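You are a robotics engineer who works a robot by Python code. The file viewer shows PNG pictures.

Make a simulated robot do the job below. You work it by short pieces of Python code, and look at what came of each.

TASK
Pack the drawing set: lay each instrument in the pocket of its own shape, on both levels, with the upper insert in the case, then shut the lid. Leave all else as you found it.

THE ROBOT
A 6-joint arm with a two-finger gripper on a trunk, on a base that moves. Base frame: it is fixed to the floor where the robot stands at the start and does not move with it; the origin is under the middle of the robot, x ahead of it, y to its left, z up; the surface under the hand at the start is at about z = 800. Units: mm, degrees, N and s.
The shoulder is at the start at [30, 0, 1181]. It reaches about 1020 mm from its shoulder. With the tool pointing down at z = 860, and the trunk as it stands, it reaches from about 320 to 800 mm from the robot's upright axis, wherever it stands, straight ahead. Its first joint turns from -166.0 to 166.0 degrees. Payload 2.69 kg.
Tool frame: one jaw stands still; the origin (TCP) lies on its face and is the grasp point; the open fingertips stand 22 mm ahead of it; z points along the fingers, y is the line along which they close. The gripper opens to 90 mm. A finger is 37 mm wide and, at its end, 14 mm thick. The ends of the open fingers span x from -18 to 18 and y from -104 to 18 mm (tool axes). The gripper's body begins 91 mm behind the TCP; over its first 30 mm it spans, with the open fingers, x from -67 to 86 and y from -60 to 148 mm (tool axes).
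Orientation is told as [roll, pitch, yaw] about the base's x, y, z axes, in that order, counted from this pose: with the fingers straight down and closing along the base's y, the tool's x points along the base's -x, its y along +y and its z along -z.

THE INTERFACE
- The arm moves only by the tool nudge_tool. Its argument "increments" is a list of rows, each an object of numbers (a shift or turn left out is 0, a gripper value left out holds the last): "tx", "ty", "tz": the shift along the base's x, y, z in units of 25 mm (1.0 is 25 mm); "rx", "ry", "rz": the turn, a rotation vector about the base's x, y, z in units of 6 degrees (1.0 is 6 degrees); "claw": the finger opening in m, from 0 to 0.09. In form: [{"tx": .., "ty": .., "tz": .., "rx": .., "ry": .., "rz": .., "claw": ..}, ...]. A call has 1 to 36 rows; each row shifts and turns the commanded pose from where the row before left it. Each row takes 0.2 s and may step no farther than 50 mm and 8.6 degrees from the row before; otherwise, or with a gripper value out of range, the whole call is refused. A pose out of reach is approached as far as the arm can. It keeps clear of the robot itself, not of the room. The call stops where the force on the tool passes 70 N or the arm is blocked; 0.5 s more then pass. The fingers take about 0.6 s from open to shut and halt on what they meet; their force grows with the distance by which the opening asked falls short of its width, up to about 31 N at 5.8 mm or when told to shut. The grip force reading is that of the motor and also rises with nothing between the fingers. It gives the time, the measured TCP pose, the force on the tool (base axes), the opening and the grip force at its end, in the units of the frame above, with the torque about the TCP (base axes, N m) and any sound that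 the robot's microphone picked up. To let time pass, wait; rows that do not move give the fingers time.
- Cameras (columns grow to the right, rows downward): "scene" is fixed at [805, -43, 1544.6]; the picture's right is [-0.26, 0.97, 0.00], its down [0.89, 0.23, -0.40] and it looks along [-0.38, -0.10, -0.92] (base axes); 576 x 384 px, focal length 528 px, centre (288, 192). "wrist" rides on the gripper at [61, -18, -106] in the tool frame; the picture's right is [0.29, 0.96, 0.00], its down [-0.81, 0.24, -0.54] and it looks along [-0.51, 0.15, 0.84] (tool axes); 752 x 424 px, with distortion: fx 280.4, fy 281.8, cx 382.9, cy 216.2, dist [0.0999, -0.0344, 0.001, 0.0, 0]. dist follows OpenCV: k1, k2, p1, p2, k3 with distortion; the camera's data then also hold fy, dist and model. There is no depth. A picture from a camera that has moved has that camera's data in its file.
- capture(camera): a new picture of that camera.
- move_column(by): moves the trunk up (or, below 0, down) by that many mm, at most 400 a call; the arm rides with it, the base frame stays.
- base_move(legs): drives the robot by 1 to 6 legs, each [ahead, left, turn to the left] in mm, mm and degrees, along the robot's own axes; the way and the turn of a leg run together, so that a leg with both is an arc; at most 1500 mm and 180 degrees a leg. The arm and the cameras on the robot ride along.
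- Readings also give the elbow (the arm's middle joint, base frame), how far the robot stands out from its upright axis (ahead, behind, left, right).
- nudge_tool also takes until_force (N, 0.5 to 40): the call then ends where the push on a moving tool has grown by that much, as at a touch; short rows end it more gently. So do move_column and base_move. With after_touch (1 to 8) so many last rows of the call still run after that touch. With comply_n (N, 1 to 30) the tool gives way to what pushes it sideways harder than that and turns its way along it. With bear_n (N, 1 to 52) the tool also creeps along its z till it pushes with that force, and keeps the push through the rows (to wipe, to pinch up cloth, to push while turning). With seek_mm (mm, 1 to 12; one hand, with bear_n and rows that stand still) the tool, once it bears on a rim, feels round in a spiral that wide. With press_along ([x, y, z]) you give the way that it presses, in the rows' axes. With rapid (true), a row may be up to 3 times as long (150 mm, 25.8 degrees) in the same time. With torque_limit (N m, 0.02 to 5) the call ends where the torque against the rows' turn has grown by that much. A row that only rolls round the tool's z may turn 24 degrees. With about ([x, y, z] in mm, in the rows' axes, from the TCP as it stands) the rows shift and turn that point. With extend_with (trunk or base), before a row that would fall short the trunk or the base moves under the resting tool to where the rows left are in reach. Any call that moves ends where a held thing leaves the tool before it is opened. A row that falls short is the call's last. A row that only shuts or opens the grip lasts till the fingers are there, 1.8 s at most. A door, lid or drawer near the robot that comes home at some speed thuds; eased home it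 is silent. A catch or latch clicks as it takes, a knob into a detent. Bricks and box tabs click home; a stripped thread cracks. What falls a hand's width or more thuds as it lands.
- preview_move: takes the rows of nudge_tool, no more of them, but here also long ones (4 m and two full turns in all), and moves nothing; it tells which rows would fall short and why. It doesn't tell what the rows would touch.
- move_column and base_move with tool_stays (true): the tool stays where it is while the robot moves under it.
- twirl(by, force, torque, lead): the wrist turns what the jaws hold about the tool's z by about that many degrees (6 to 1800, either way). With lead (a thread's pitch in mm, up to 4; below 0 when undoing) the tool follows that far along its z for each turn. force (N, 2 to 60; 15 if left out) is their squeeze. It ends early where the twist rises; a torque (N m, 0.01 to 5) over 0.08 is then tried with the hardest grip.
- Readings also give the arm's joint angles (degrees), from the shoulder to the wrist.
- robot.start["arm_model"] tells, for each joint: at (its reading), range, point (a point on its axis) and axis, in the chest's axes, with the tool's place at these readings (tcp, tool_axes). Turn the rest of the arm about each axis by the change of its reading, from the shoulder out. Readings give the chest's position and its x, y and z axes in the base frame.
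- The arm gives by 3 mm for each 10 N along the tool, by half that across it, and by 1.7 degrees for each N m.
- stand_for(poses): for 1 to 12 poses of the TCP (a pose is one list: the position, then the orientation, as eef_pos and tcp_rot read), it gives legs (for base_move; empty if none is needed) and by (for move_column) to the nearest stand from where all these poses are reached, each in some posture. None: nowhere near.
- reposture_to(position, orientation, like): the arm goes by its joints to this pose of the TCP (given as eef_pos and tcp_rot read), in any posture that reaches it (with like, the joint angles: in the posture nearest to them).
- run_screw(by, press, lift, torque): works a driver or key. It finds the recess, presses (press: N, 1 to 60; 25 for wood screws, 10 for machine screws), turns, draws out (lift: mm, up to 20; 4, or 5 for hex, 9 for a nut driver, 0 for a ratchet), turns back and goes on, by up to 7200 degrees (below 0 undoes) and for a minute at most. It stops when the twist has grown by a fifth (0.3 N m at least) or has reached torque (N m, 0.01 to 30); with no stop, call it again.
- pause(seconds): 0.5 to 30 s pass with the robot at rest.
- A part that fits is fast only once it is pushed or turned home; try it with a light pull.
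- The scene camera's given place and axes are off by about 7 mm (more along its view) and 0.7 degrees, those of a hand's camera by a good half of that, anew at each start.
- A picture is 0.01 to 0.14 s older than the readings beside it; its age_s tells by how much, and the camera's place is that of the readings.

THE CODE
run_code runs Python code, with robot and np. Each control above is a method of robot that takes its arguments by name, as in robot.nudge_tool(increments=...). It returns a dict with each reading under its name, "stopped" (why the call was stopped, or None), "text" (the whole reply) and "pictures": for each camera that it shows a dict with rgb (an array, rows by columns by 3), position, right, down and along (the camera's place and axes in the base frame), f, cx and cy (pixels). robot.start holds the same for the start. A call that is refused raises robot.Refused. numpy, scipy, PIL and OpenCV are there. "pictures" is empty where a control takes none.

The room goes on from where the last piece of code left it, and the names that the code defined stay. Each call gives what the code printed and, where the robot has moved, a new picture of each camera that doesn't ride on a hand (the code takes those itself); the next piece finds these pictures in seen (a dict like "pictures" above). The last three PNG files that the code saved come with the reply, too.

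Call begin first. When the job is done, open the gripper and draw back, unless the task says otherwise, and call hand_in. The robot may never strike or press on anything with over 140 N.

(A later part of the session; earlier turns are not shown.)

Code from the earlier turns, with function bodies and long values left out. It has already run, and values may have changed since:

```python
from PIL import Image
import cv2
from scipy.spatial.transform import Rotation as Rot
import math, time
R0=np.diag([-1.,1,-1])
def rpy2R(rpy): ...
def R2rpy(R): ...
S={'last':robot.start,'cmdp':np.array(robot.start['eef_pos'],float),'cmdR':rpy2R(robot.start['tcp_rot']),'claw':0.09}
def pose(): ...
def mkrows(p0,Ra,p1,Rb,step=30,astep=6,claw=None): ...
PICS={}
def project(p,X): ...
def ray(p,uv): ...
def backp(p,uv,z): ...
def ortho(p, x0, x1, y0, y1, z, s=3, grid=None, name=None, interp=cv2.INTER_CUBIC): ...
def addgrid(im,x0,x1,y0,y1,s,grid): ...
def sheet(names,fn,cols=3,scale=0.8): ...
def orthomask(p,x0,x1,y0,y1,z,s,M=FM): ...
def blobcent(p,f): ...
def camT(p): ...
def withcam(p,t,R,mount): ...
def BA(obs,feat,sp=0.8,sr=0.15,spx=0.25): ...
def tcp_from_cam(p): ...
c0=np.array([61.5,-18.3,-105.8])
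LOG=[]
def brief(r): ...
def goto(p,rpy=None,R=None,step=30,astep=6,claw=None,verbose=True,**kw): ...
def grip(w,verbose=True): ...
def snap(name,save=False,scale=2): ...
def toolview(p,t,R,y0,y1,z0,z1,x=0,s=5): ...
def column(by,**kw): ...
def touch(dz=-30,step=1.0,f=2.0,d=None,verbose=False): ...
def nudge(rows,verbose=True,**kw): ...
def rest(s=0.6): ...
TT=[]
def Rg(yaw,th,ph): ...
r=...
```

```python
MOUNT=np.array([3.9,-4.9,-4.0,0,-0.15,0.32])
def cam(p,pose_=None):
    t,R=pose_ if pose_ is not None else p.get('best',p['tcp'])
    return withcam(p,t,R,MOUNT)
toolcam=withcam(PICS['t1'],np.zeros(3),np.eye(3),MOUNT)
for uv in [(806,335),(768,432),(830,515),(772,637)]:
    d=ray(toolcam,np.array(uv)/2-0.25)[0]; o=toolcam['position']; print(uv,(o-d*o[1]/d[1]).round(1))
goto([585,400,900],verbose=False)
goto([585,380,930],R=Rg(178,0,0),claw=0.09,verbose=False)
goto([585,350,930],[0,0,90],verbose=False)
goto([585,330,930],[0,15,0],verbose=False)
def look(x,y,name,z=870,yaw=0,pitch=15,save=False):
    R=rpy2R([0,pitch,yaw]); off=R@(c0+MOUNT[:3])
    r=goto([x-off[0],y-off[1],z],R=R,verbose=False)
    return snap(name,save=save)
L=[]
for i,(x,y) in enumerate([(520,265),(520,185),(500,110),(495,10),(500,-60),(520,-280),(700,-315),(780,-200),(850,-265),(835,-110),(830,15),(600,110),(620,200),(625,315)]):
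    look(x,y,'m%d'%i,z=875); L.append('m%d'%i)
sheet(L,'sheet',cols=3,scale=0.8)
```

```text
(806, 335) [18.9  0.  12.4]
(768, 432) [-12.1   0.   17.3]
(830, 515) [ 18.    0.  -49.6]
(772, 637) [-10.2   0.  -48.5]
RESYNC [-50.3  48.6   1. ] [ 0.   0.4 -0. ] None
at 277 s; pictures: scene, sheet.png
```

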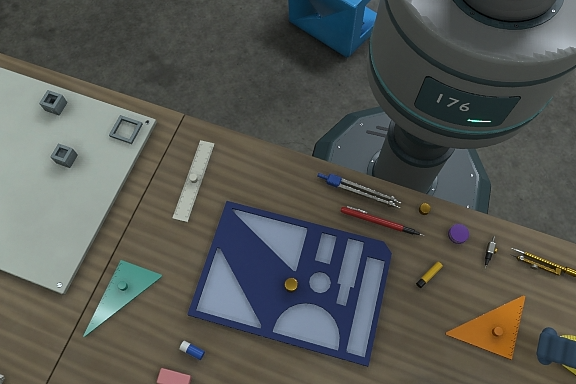

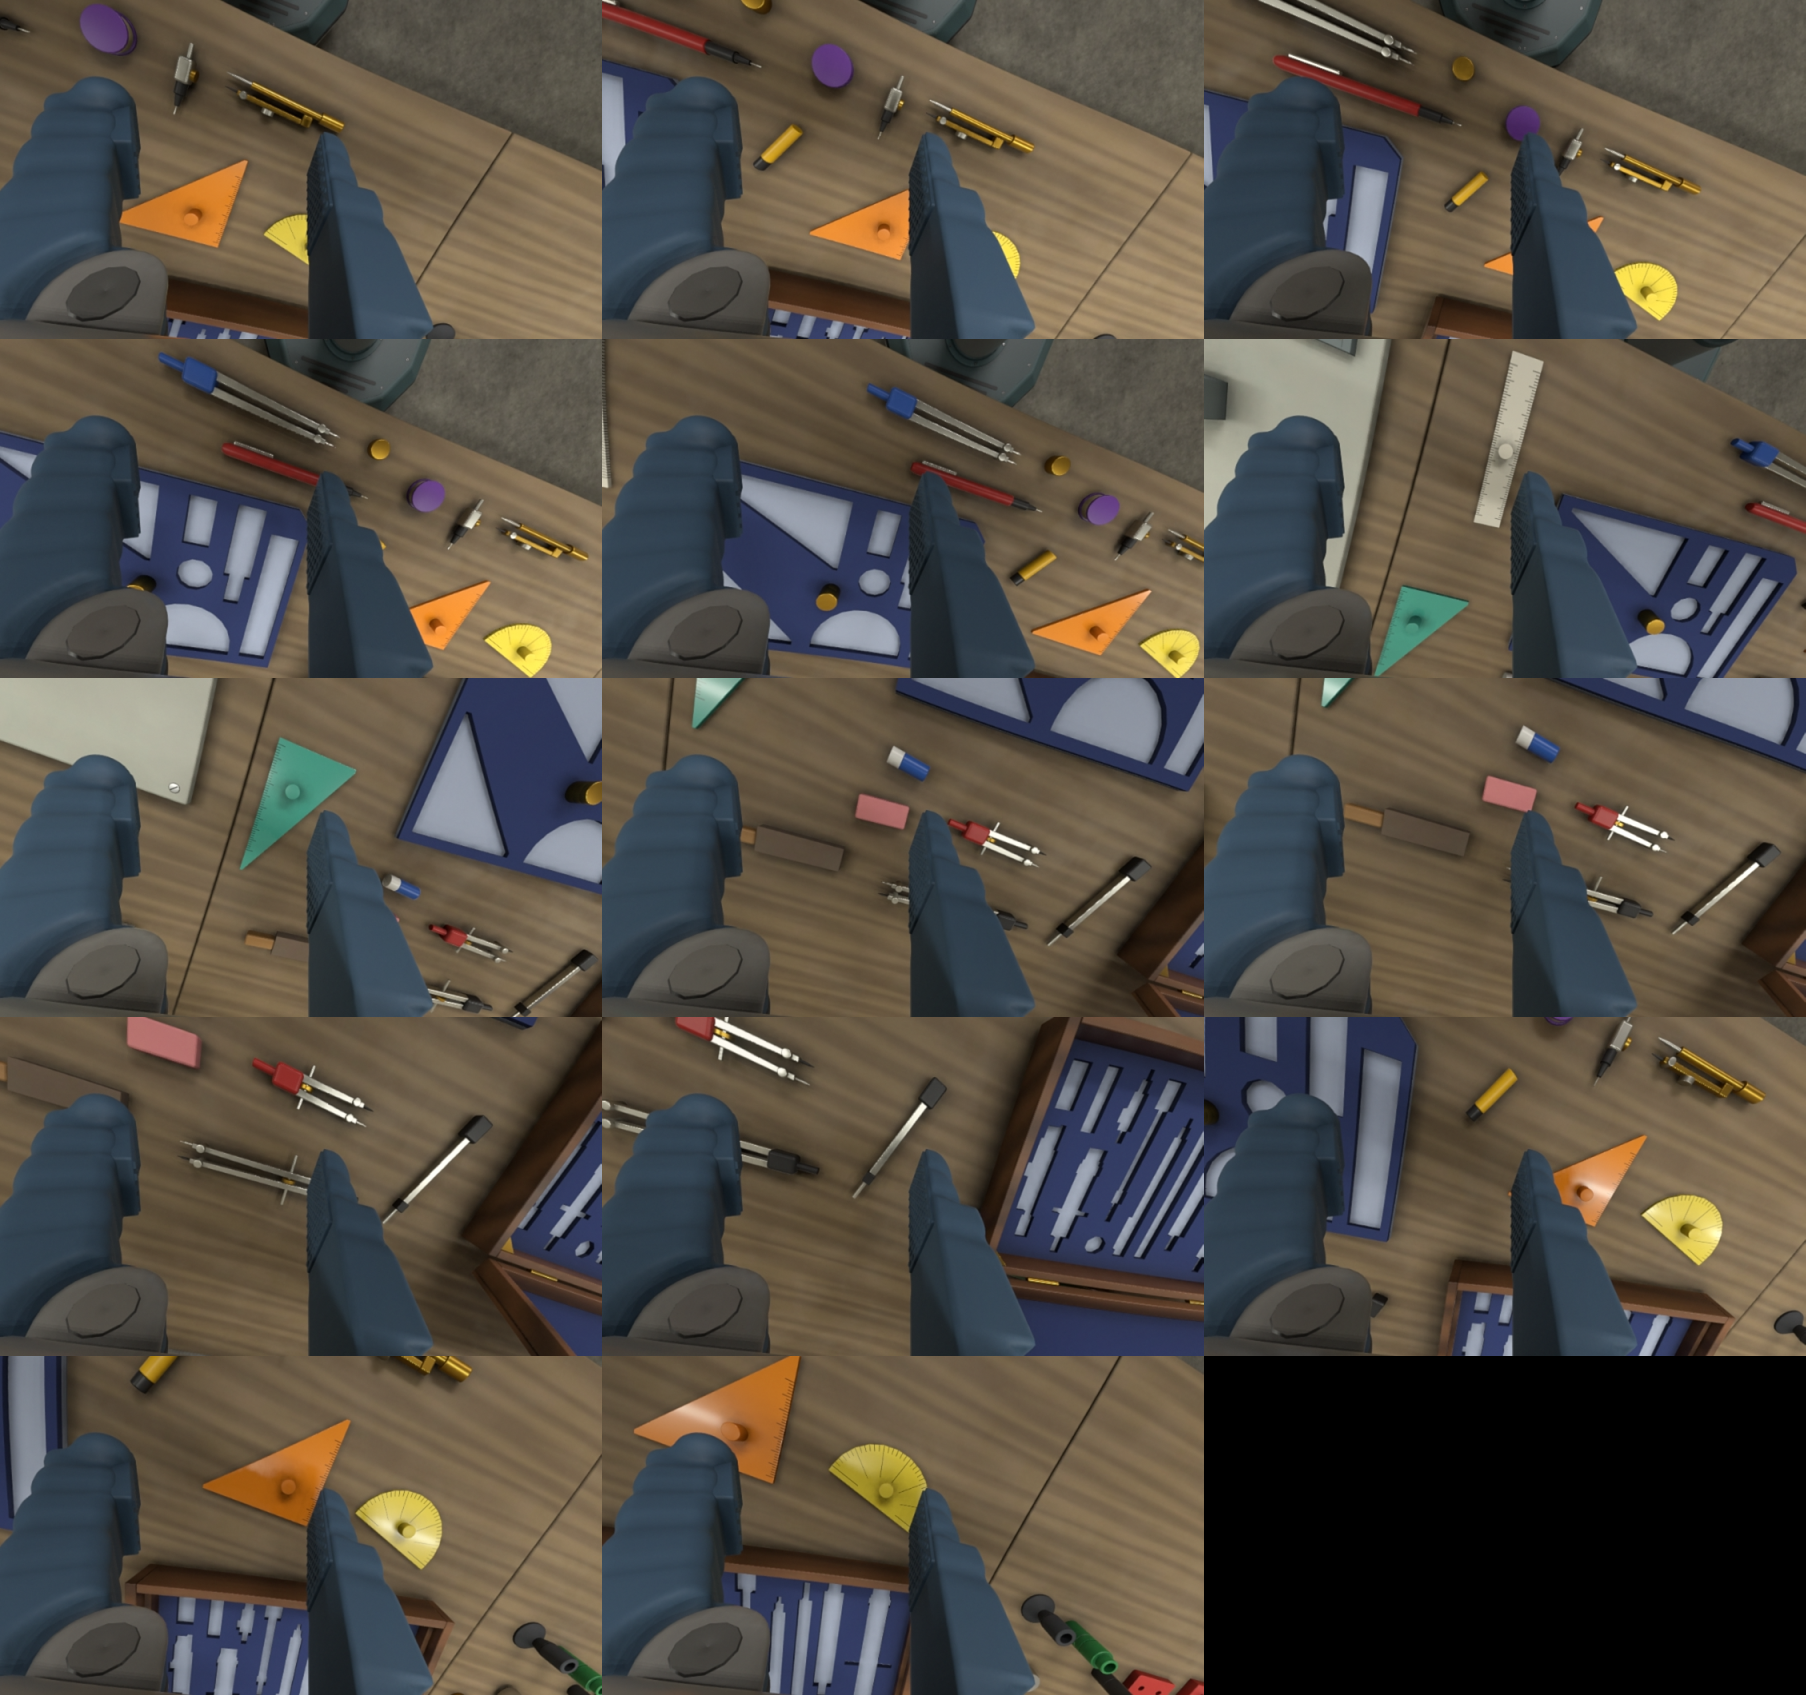

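```python
def ov(n,x0,x1,y0,y1,z,s=6,grid=10,gamma=0.75):
    im=ortho(cam(PICS[n]) if isinstance(n,str) else n,x0,x1,y0,y1,z,s)
    im=(255*(im/255.)**gamma).astype(np.uint8)
    return addgrid(im,x0,x1,y0,y1,s,grid) if grid else im
def save(ims,fn,vertical=False):
    if not isinstance(ims,list): ims=[ims]
    if vertical:
        w=max(i.shape[1] for i in ims); ims=[np.pad(i,((0,4),(0,w-i.shape[1]),(0,0))) for i in ims]; Image.fromarray(np.vstack(ims)).save(fn+'.png')
    else:
        h=max(i.shape[0] for i in ims); ims=[np.pad(i,((0,h-i.shape[0]),(0,4),(0,0))) for i in ims]; Image.fromarray(np.hstack(ims)).save(fn+'.png')
save([ov('m3',450,535,-100,160,805),ov('m1',485,615,70,330,805)],'i1',True)
save([ov('m7',745,885,-290,-30,805),ov('m9',785,910,-200,70,805)],'i2',True)
```

```text
at 277 s; pictures: i1.png, i2.png
```

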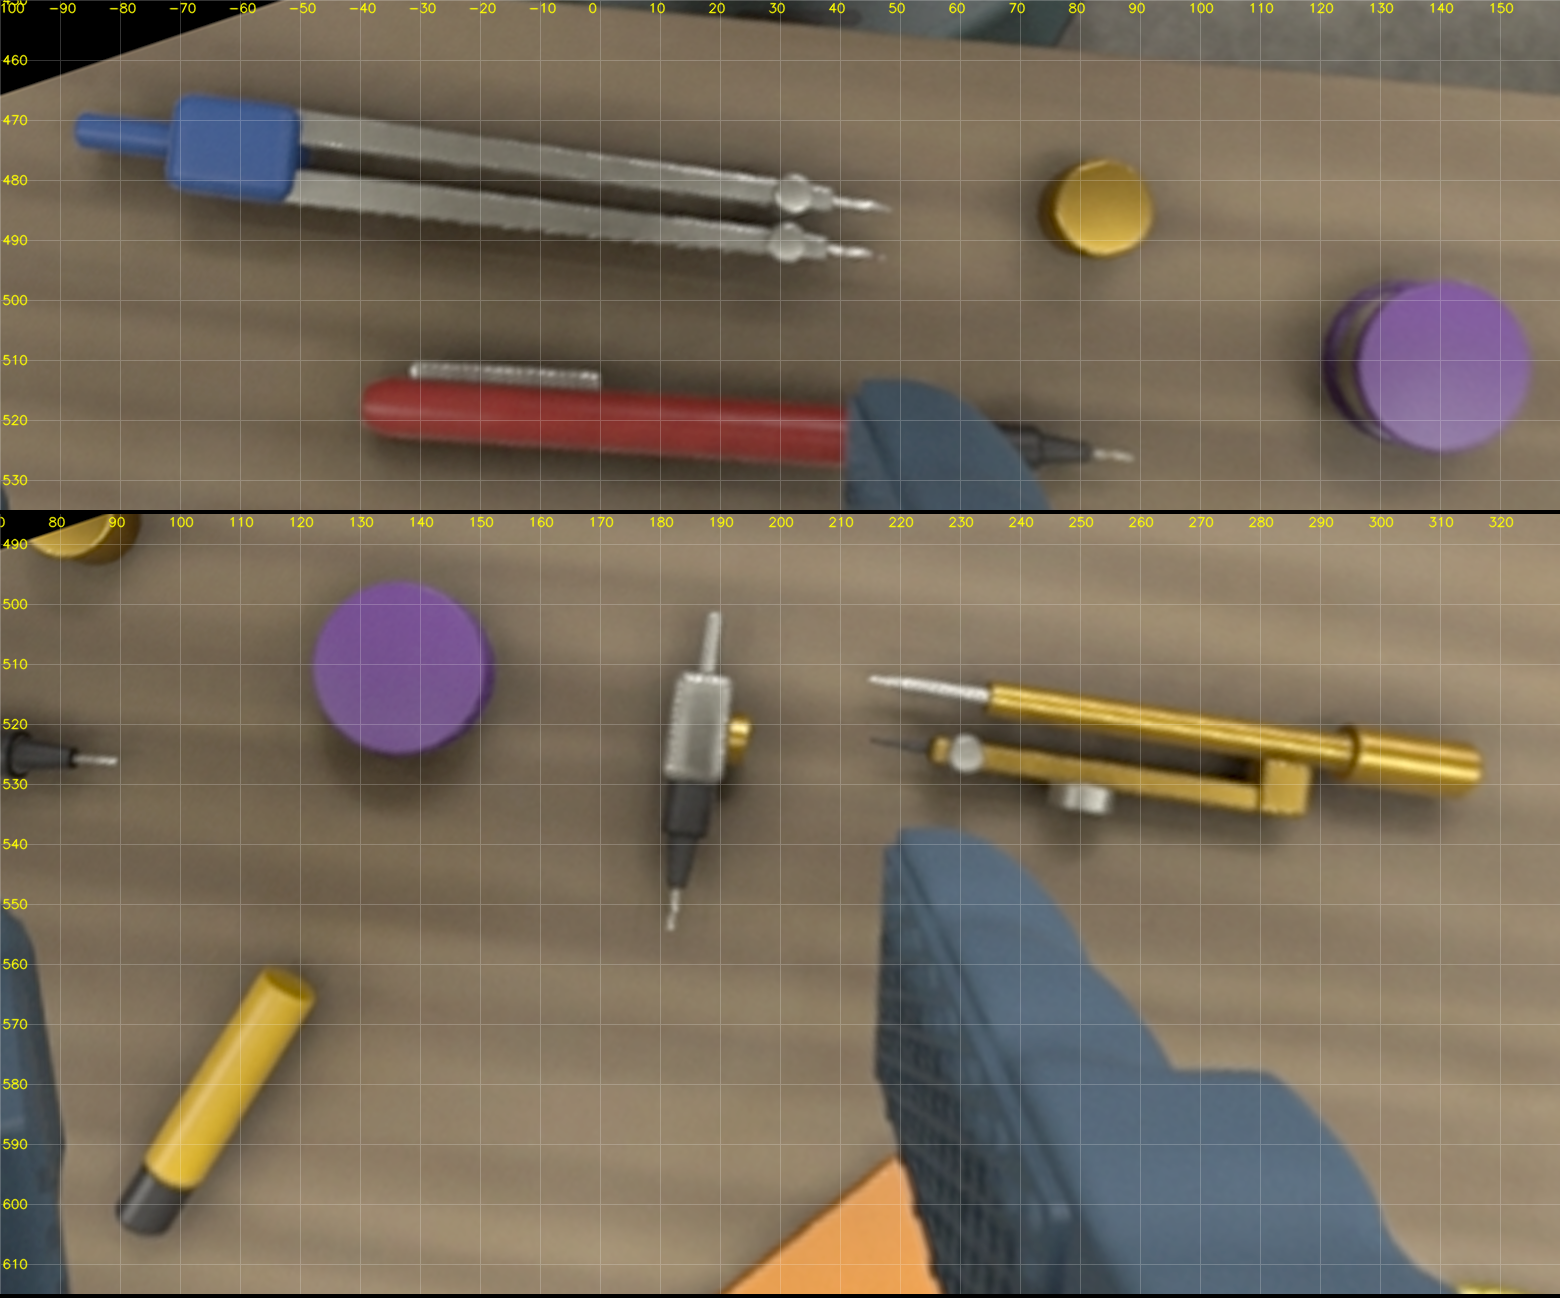

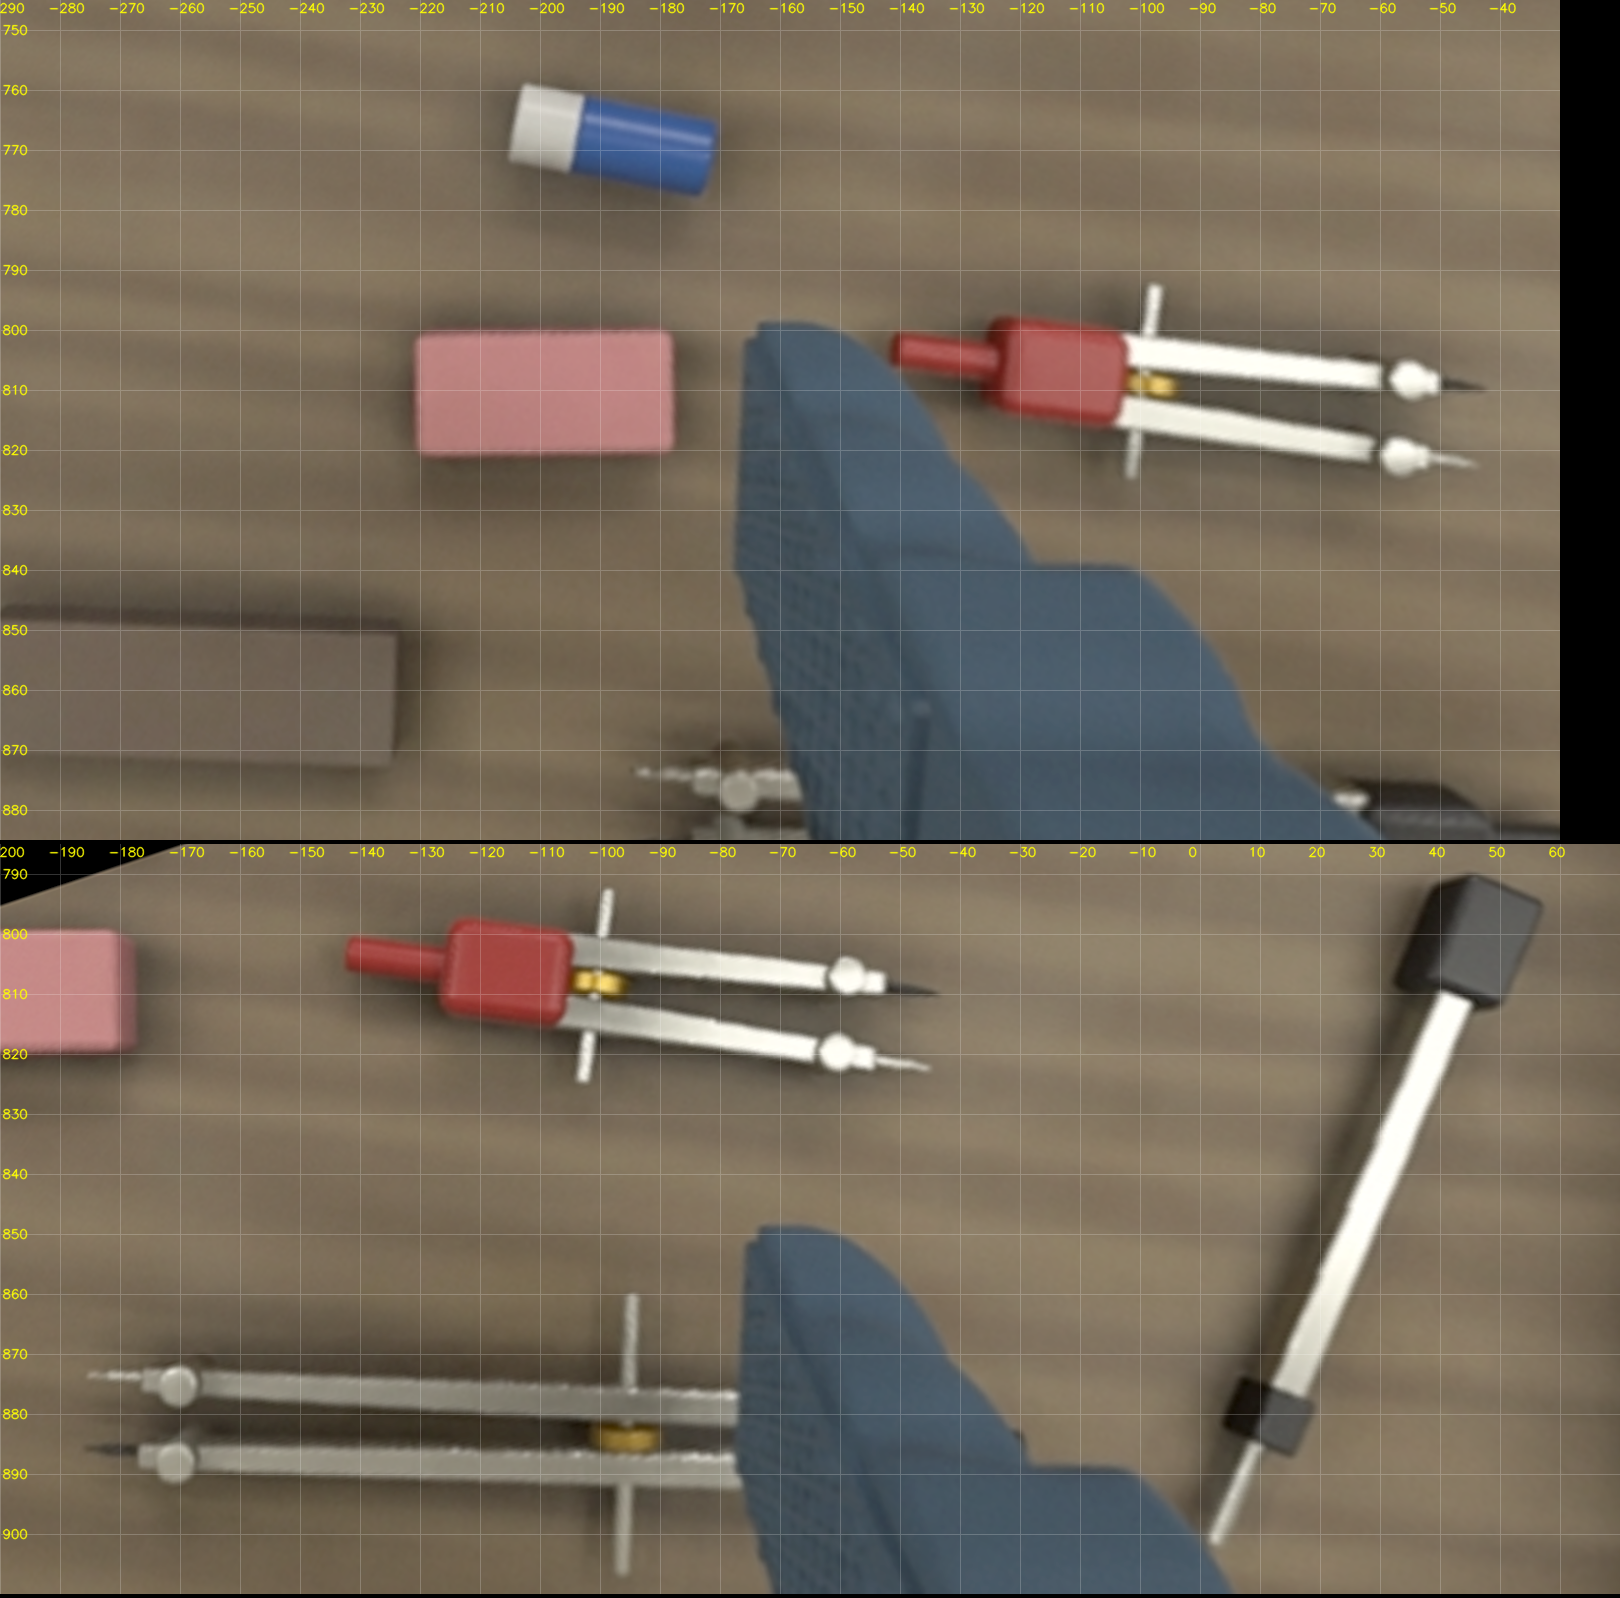

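```python
def tri(obs_):
    A=np.zeros((3,3)); b=np.zeros(3); rs=[]
    for n,uv in obs_:
        c=cam(PICS[n]); d=ray(c,np.array(uv)/2-0.25)[0]; M=np.eye(3)-np.outer(d,d); A+=M; b+=M@c['position']; rs.append((M,c['position']))
    X=np.linalg.solve(A,b)
    return X.round(1),[round(float(np.linalg.norm(M@(X-o))),1) for M,o in rs]
print('near right top',tri([('a3',(560,449)),('a4',(659,307)),('a5',(449,156)),('a6',(920,242)),('a7',(1173,346))]))
print('near left top',tri([('a4',(997,430)),('a5',(869,329)),('a6',(1264,383)),('a7',(1478,473))]))
print('far left top',tri([('a5',(765,568)),('a6',(1130,608)),('a7',(1343,686))]))
print('far right top',tri([('a3',(477,693)),('a4',(603,513)),('a5',(375,457)),('a7',(1049,584))]))
def planeof(n,a,b):
    c=cam(PICS[n]); d=ray(c,np.array([a,b])/2-0.25); nn=np.cross(d[0],d[1]); return nn/np.linalg.norm(nn),c['position']
n1,o1=planeof('a7',(1048,596),(1222,846)); 
c=cam(PICS['a4']); d=ray(c,np.array([493,787])/2)[0]; t=((o1-c['position'])@n1)/(d@n1); print('lid corner',c['position']+d*t)
```

```text
near right top (array([702.6, 102.3, 833.5]), [1.8, 1.8, 0.9, 2.2, 0.7])
near left top (array([728. , 371.8, 835.6]), [0.7, 0.2, 1.3, 1.8])
far left top (array([914.9, 349.9, 836.7]), [2.8, 1.7, 4.4])
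far right top (array([894.2,  86.6, 834.9]), [1.7, 5.0, 2.7, 2.9])
lid corner [ 946.94800075   82.8737522  1024.88801259]
at 277 s; pictures: none, as the robot has not moved
```

```python
K=[]
goto([690,300,900],[0,10,0],verbose=False)
for i,(x,y) in enumerate([(770,320),(770,270),(770,215),(770,165),(770,115)]):
    look(x,y,'k%d'%i,z=880,pitch=14); K.append('k%d'%i)
goto([780,160,900],[0,0,0],verbose=False,claw=0.06)
goto([780,200,900],[0,0,90],verbose=False)
for i,(x,y) in enumerate([(830,135),(830,200),(830,270),(830,320)]):
    look(x,y,'k%d'%(i+5),z=880,pitch=12,yaw=90); K.append('k%d'%(i+5))
goto([720,300,920],[0,0,90],verbose=False)
sheet(K,'sheet',cols=3,scale=0.8)
```

```text
at 292 s; pictures: scene, sheet.png
```

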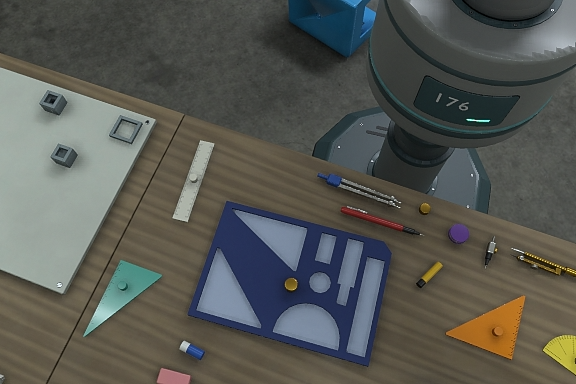

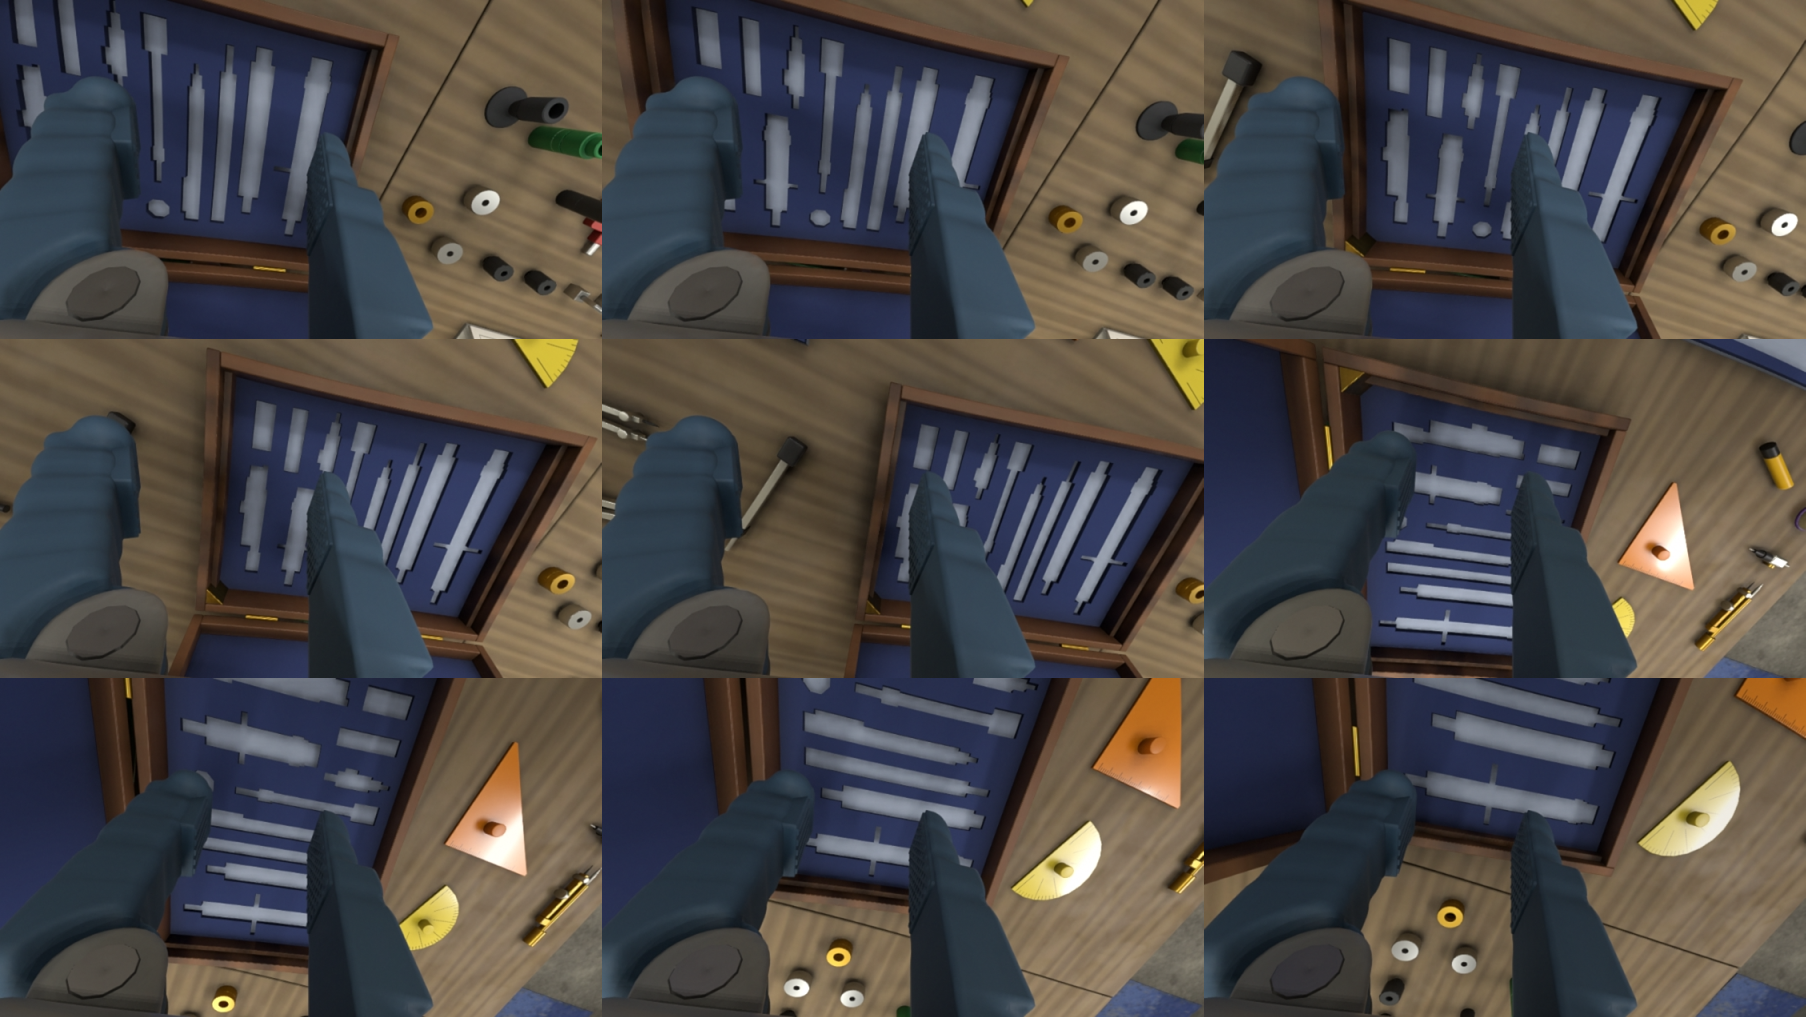

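```python
ims=[]
for n in ['k0','k1','k2']:
    a=PICS[n]['rgb'][290:370,150:450]; a=(255*(a/255.)**0.6).astype(np.uint8); ims.append(cv2.resize(a,None,fx=4,fy=4,interpolation=cv2.INTER_CUBIC))
save(ims,'z',True)
goto([720,100,950],[0,0,90],verbose=False,claw=0.09)
goto([760,-60,950],[0,0,60],verbose=False)
R=Rg(70,-20,0)
print(robot.preview_move(increments=mkrows(S['cp'],S['cR'],[930,-60,900],rpy2R([0,-25,40])))['text'])
```

```text
every row is in reach
at 297 s; pictures: scene, z.png
```

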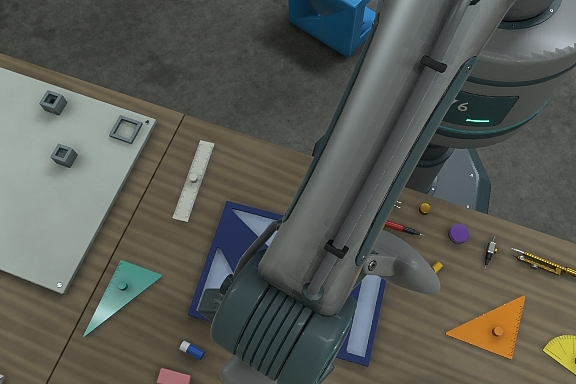

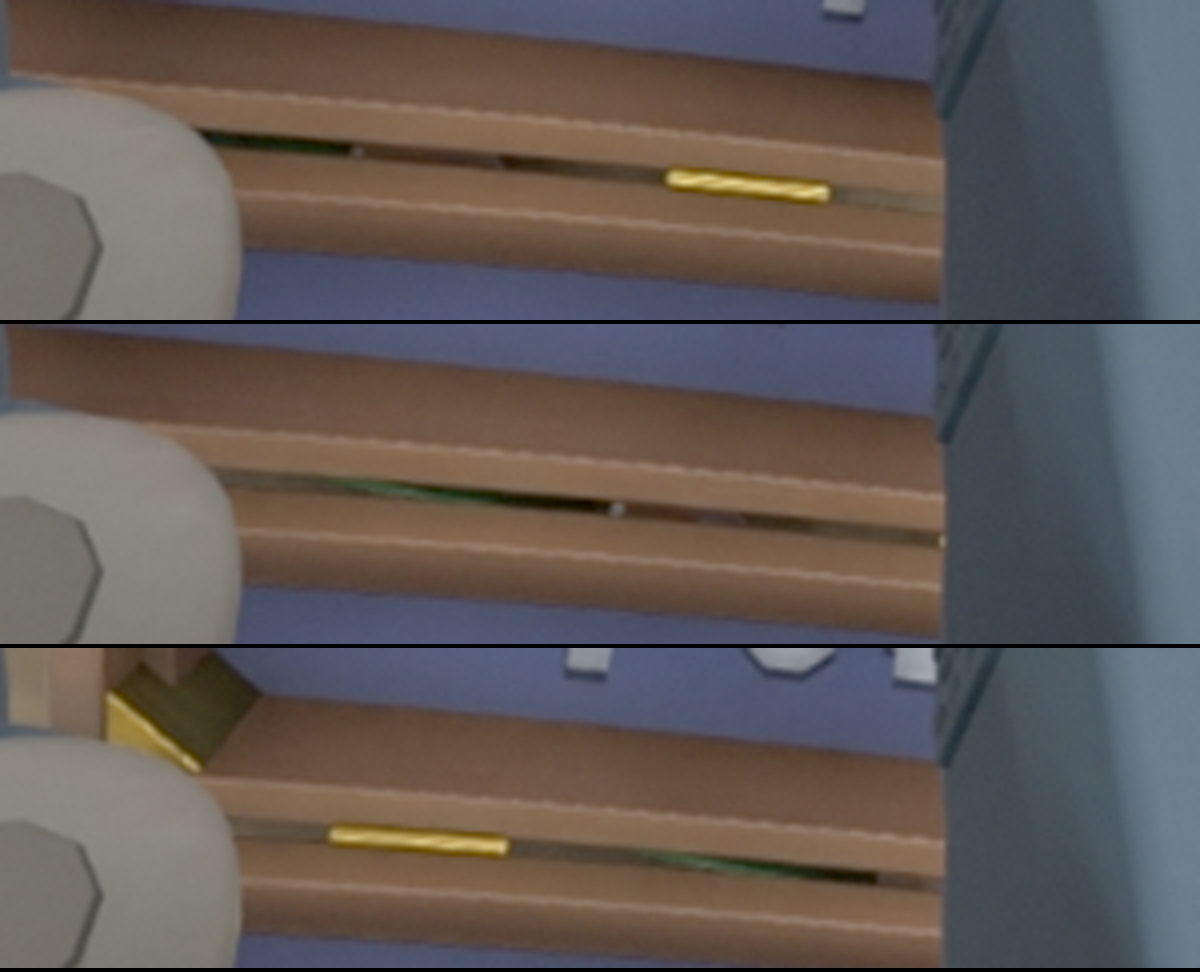

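```python
R=Rot.from_euler('y',-25,degrees=True).as_matrix()@rpy2R([0,0,90])
print(robot.preview_move(increments=mkrows(S['cp'],S['cR'],[990,-60,900],R))['text'])
r=goto([900,-70,930],R=R,claw=0.04,verbose=False)
r=goto([985,-60,900],R=R)
snap('b0',save=True)
save(ov('b0',880,1100,40,360,804,s=4,grid=20),'ob')
```

```text
every row is in reach
t 300.2 pos [980.4, -58.3, 896.8] rot [-24.8, -0.2, 90.0] F [-0.5, 1.0, 0.0] gap 39.5 gf 0.0 stop None
   err [-4.6  1.7 -3.2] [0.2 0.2 0. ]
at 300 s; pictures: scene, b0.png, ob.png
```

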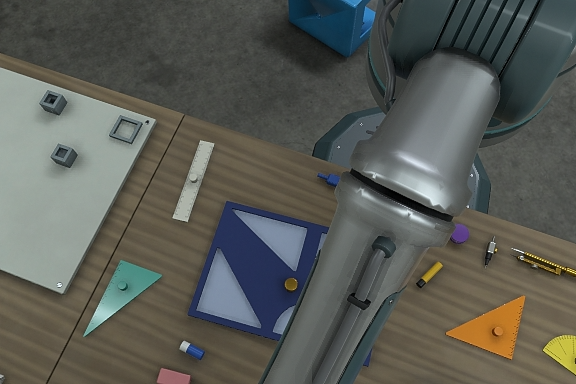

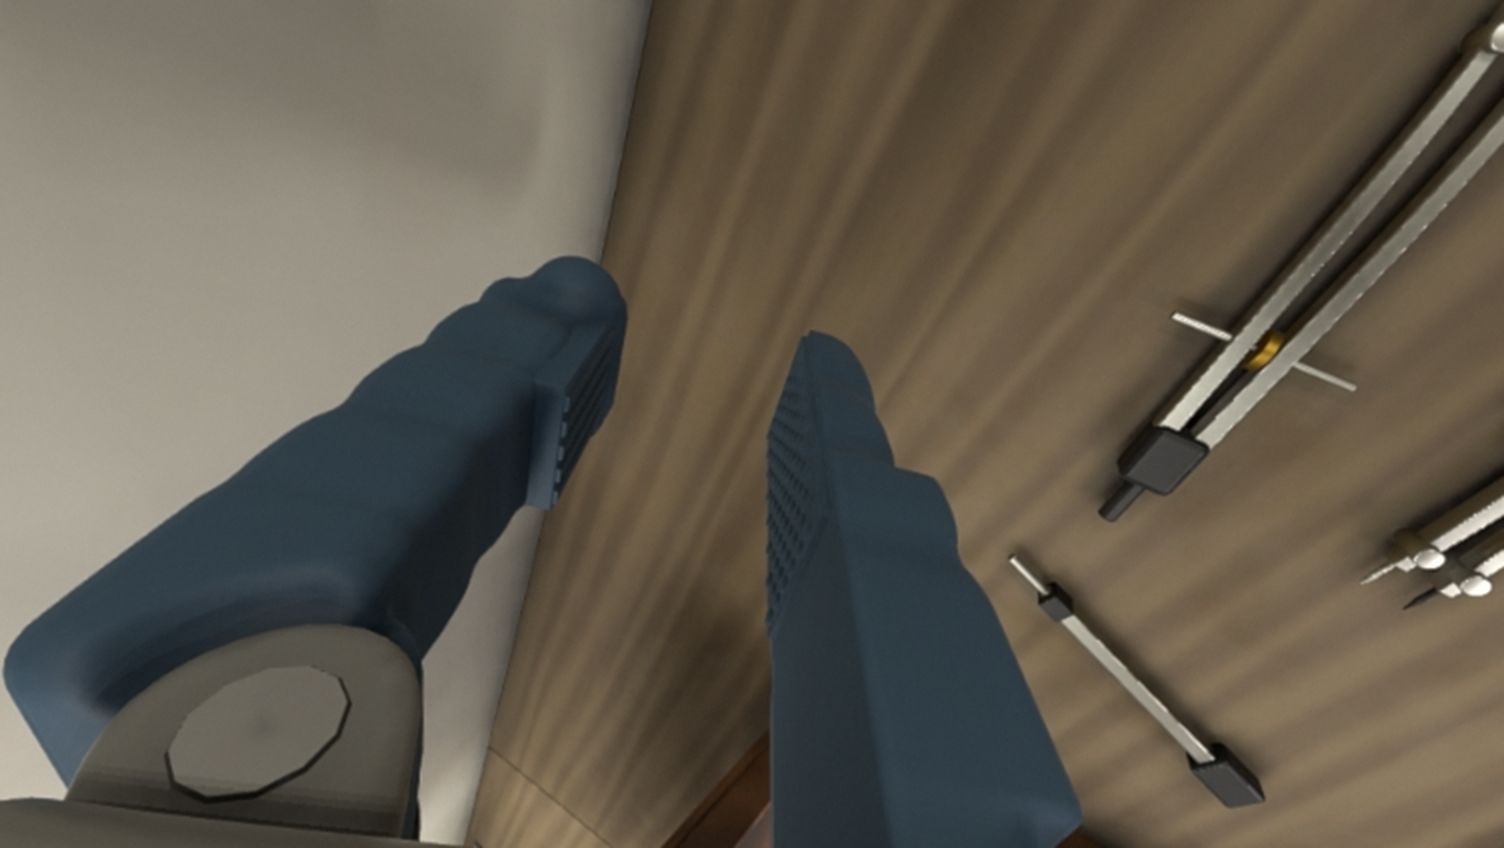

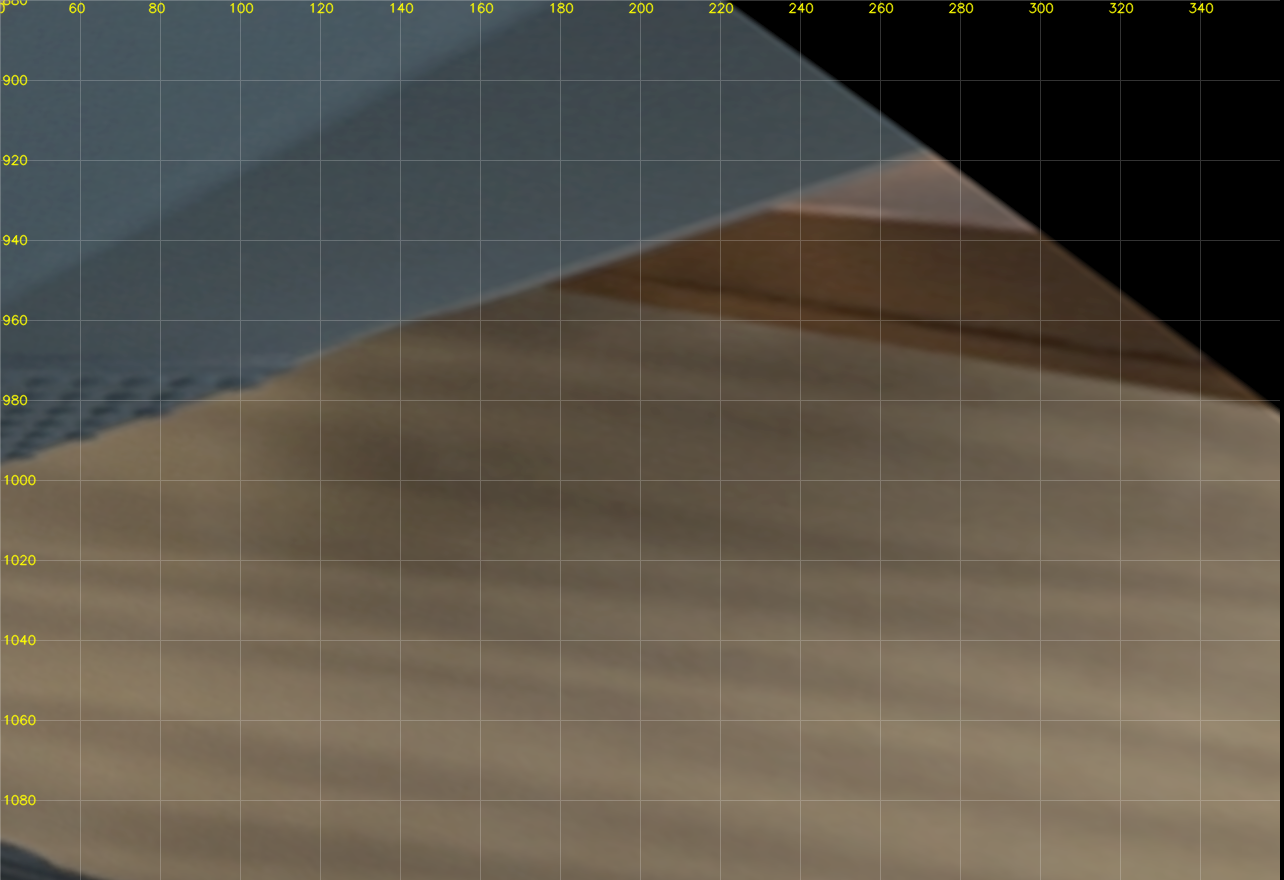

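```python
def bp(n,uv,z): return backp(cam(PICS[n]),uv,z).round(1)
print(bp('k0',[[150+205/4,290+140/4],[150+355/4,290+152/4],[150+500/4,290+163/4]],805))
print(bp('k1',[[150+330/4,290+(485-324)/4],[150+618/4,290+(510-324)/4],[150+740/4,290+(520-324)/4]],805))
print(bp('k2',[[150+650/4,290+(857-648)/4],[150+878/4,290+(880-648)/4]],805))
R=Rot.from_euler('y',-20,degrees=True).as_matrix()@rpy2R([0,-35,90])
print(robot.preview_move(increments=mkrows(S['cp'],S['cR'],[985,10,885],R))['text'])
r=goto([985,10,885],R=R,claw=0.06)
snap('b1',save=True)
save(ov('b1',880,1100,40,360,804,s=4,grid=20),'ob')
```

```text
[[948.6 240.9 805. ]
 [946.3 267.9 805. ]
 [943.7 295.2 805. ]]
[[950.6 213.3 805. ]
 [946.3 268.9 805. ]
 [943.9 293.9 805. ]]
[[950.6 220.7 805. ]
 [947.1 269.1 805. ]]
every row is in reach
t 302.0 pos [985.2, 10.1, 883.7] rot [-23.9, -33.0, 103.5] F [0.0, -0.4, 0.2] gap 59.6 gf 0.0 stop None
   err [ 0.2  0.1 -1.3] [0.36 0.14 0.06]
at 302 s; pictures: scene, b1.png, ob.png
```

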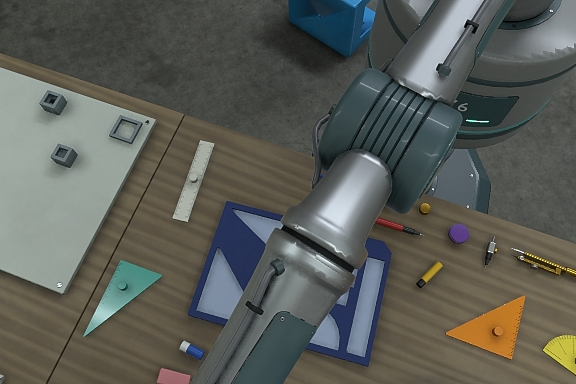

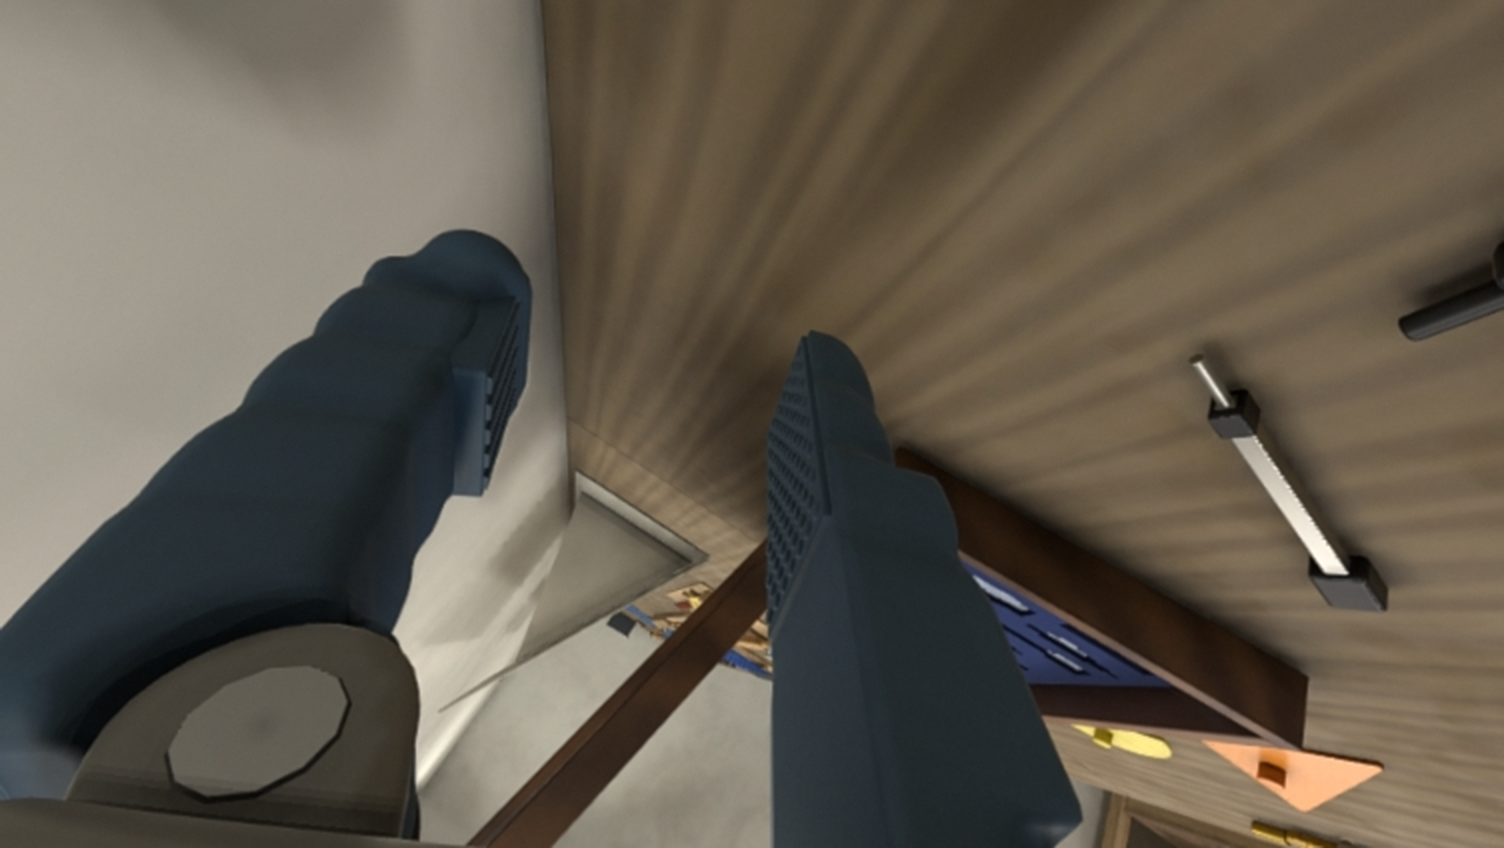

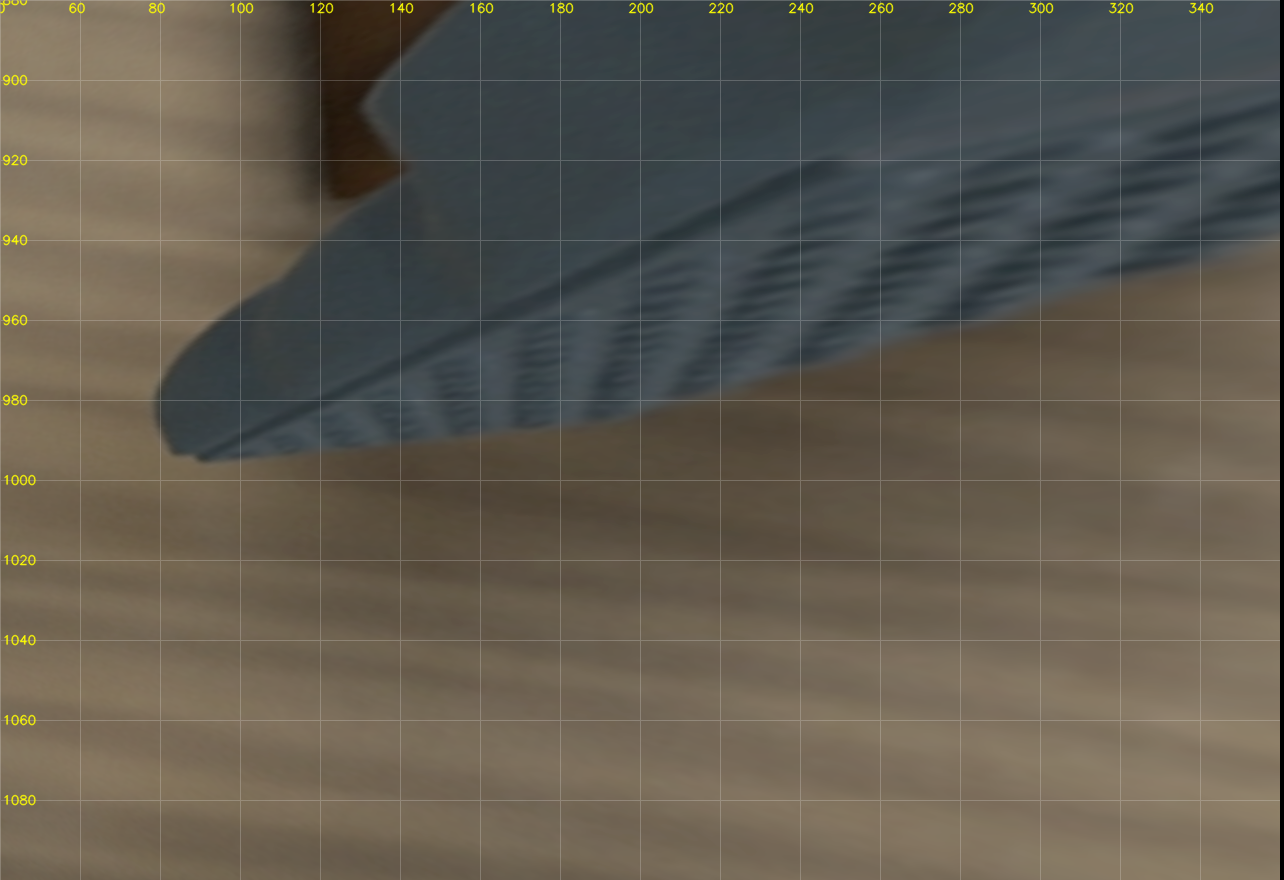

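```python
goto([930,-90,930],verbose=False)
goto([760,-100,1000],[0,0,90],verbose=False,claw=0.09)
goto([700,-60,1090],[0,0,0],verbose=False)
goto([750,300,1090],[0,20,0],verbose=False); snap('a8')
save([ov('a5',660,1000,40,640,835,s=2.5,grid=20),ov('a8',660,1000,40,640,835,s=2.5,grid=20)],'cmp',True)
save([ov('m9',660,1000,-40,400,835,s=2,grid=20),ov('m10',660,1000,-40,400,835,s=2,grid=20)],'cmp2')
```

```text
at 313 s; pictures: scene, cmp.png, cmp2.png
```

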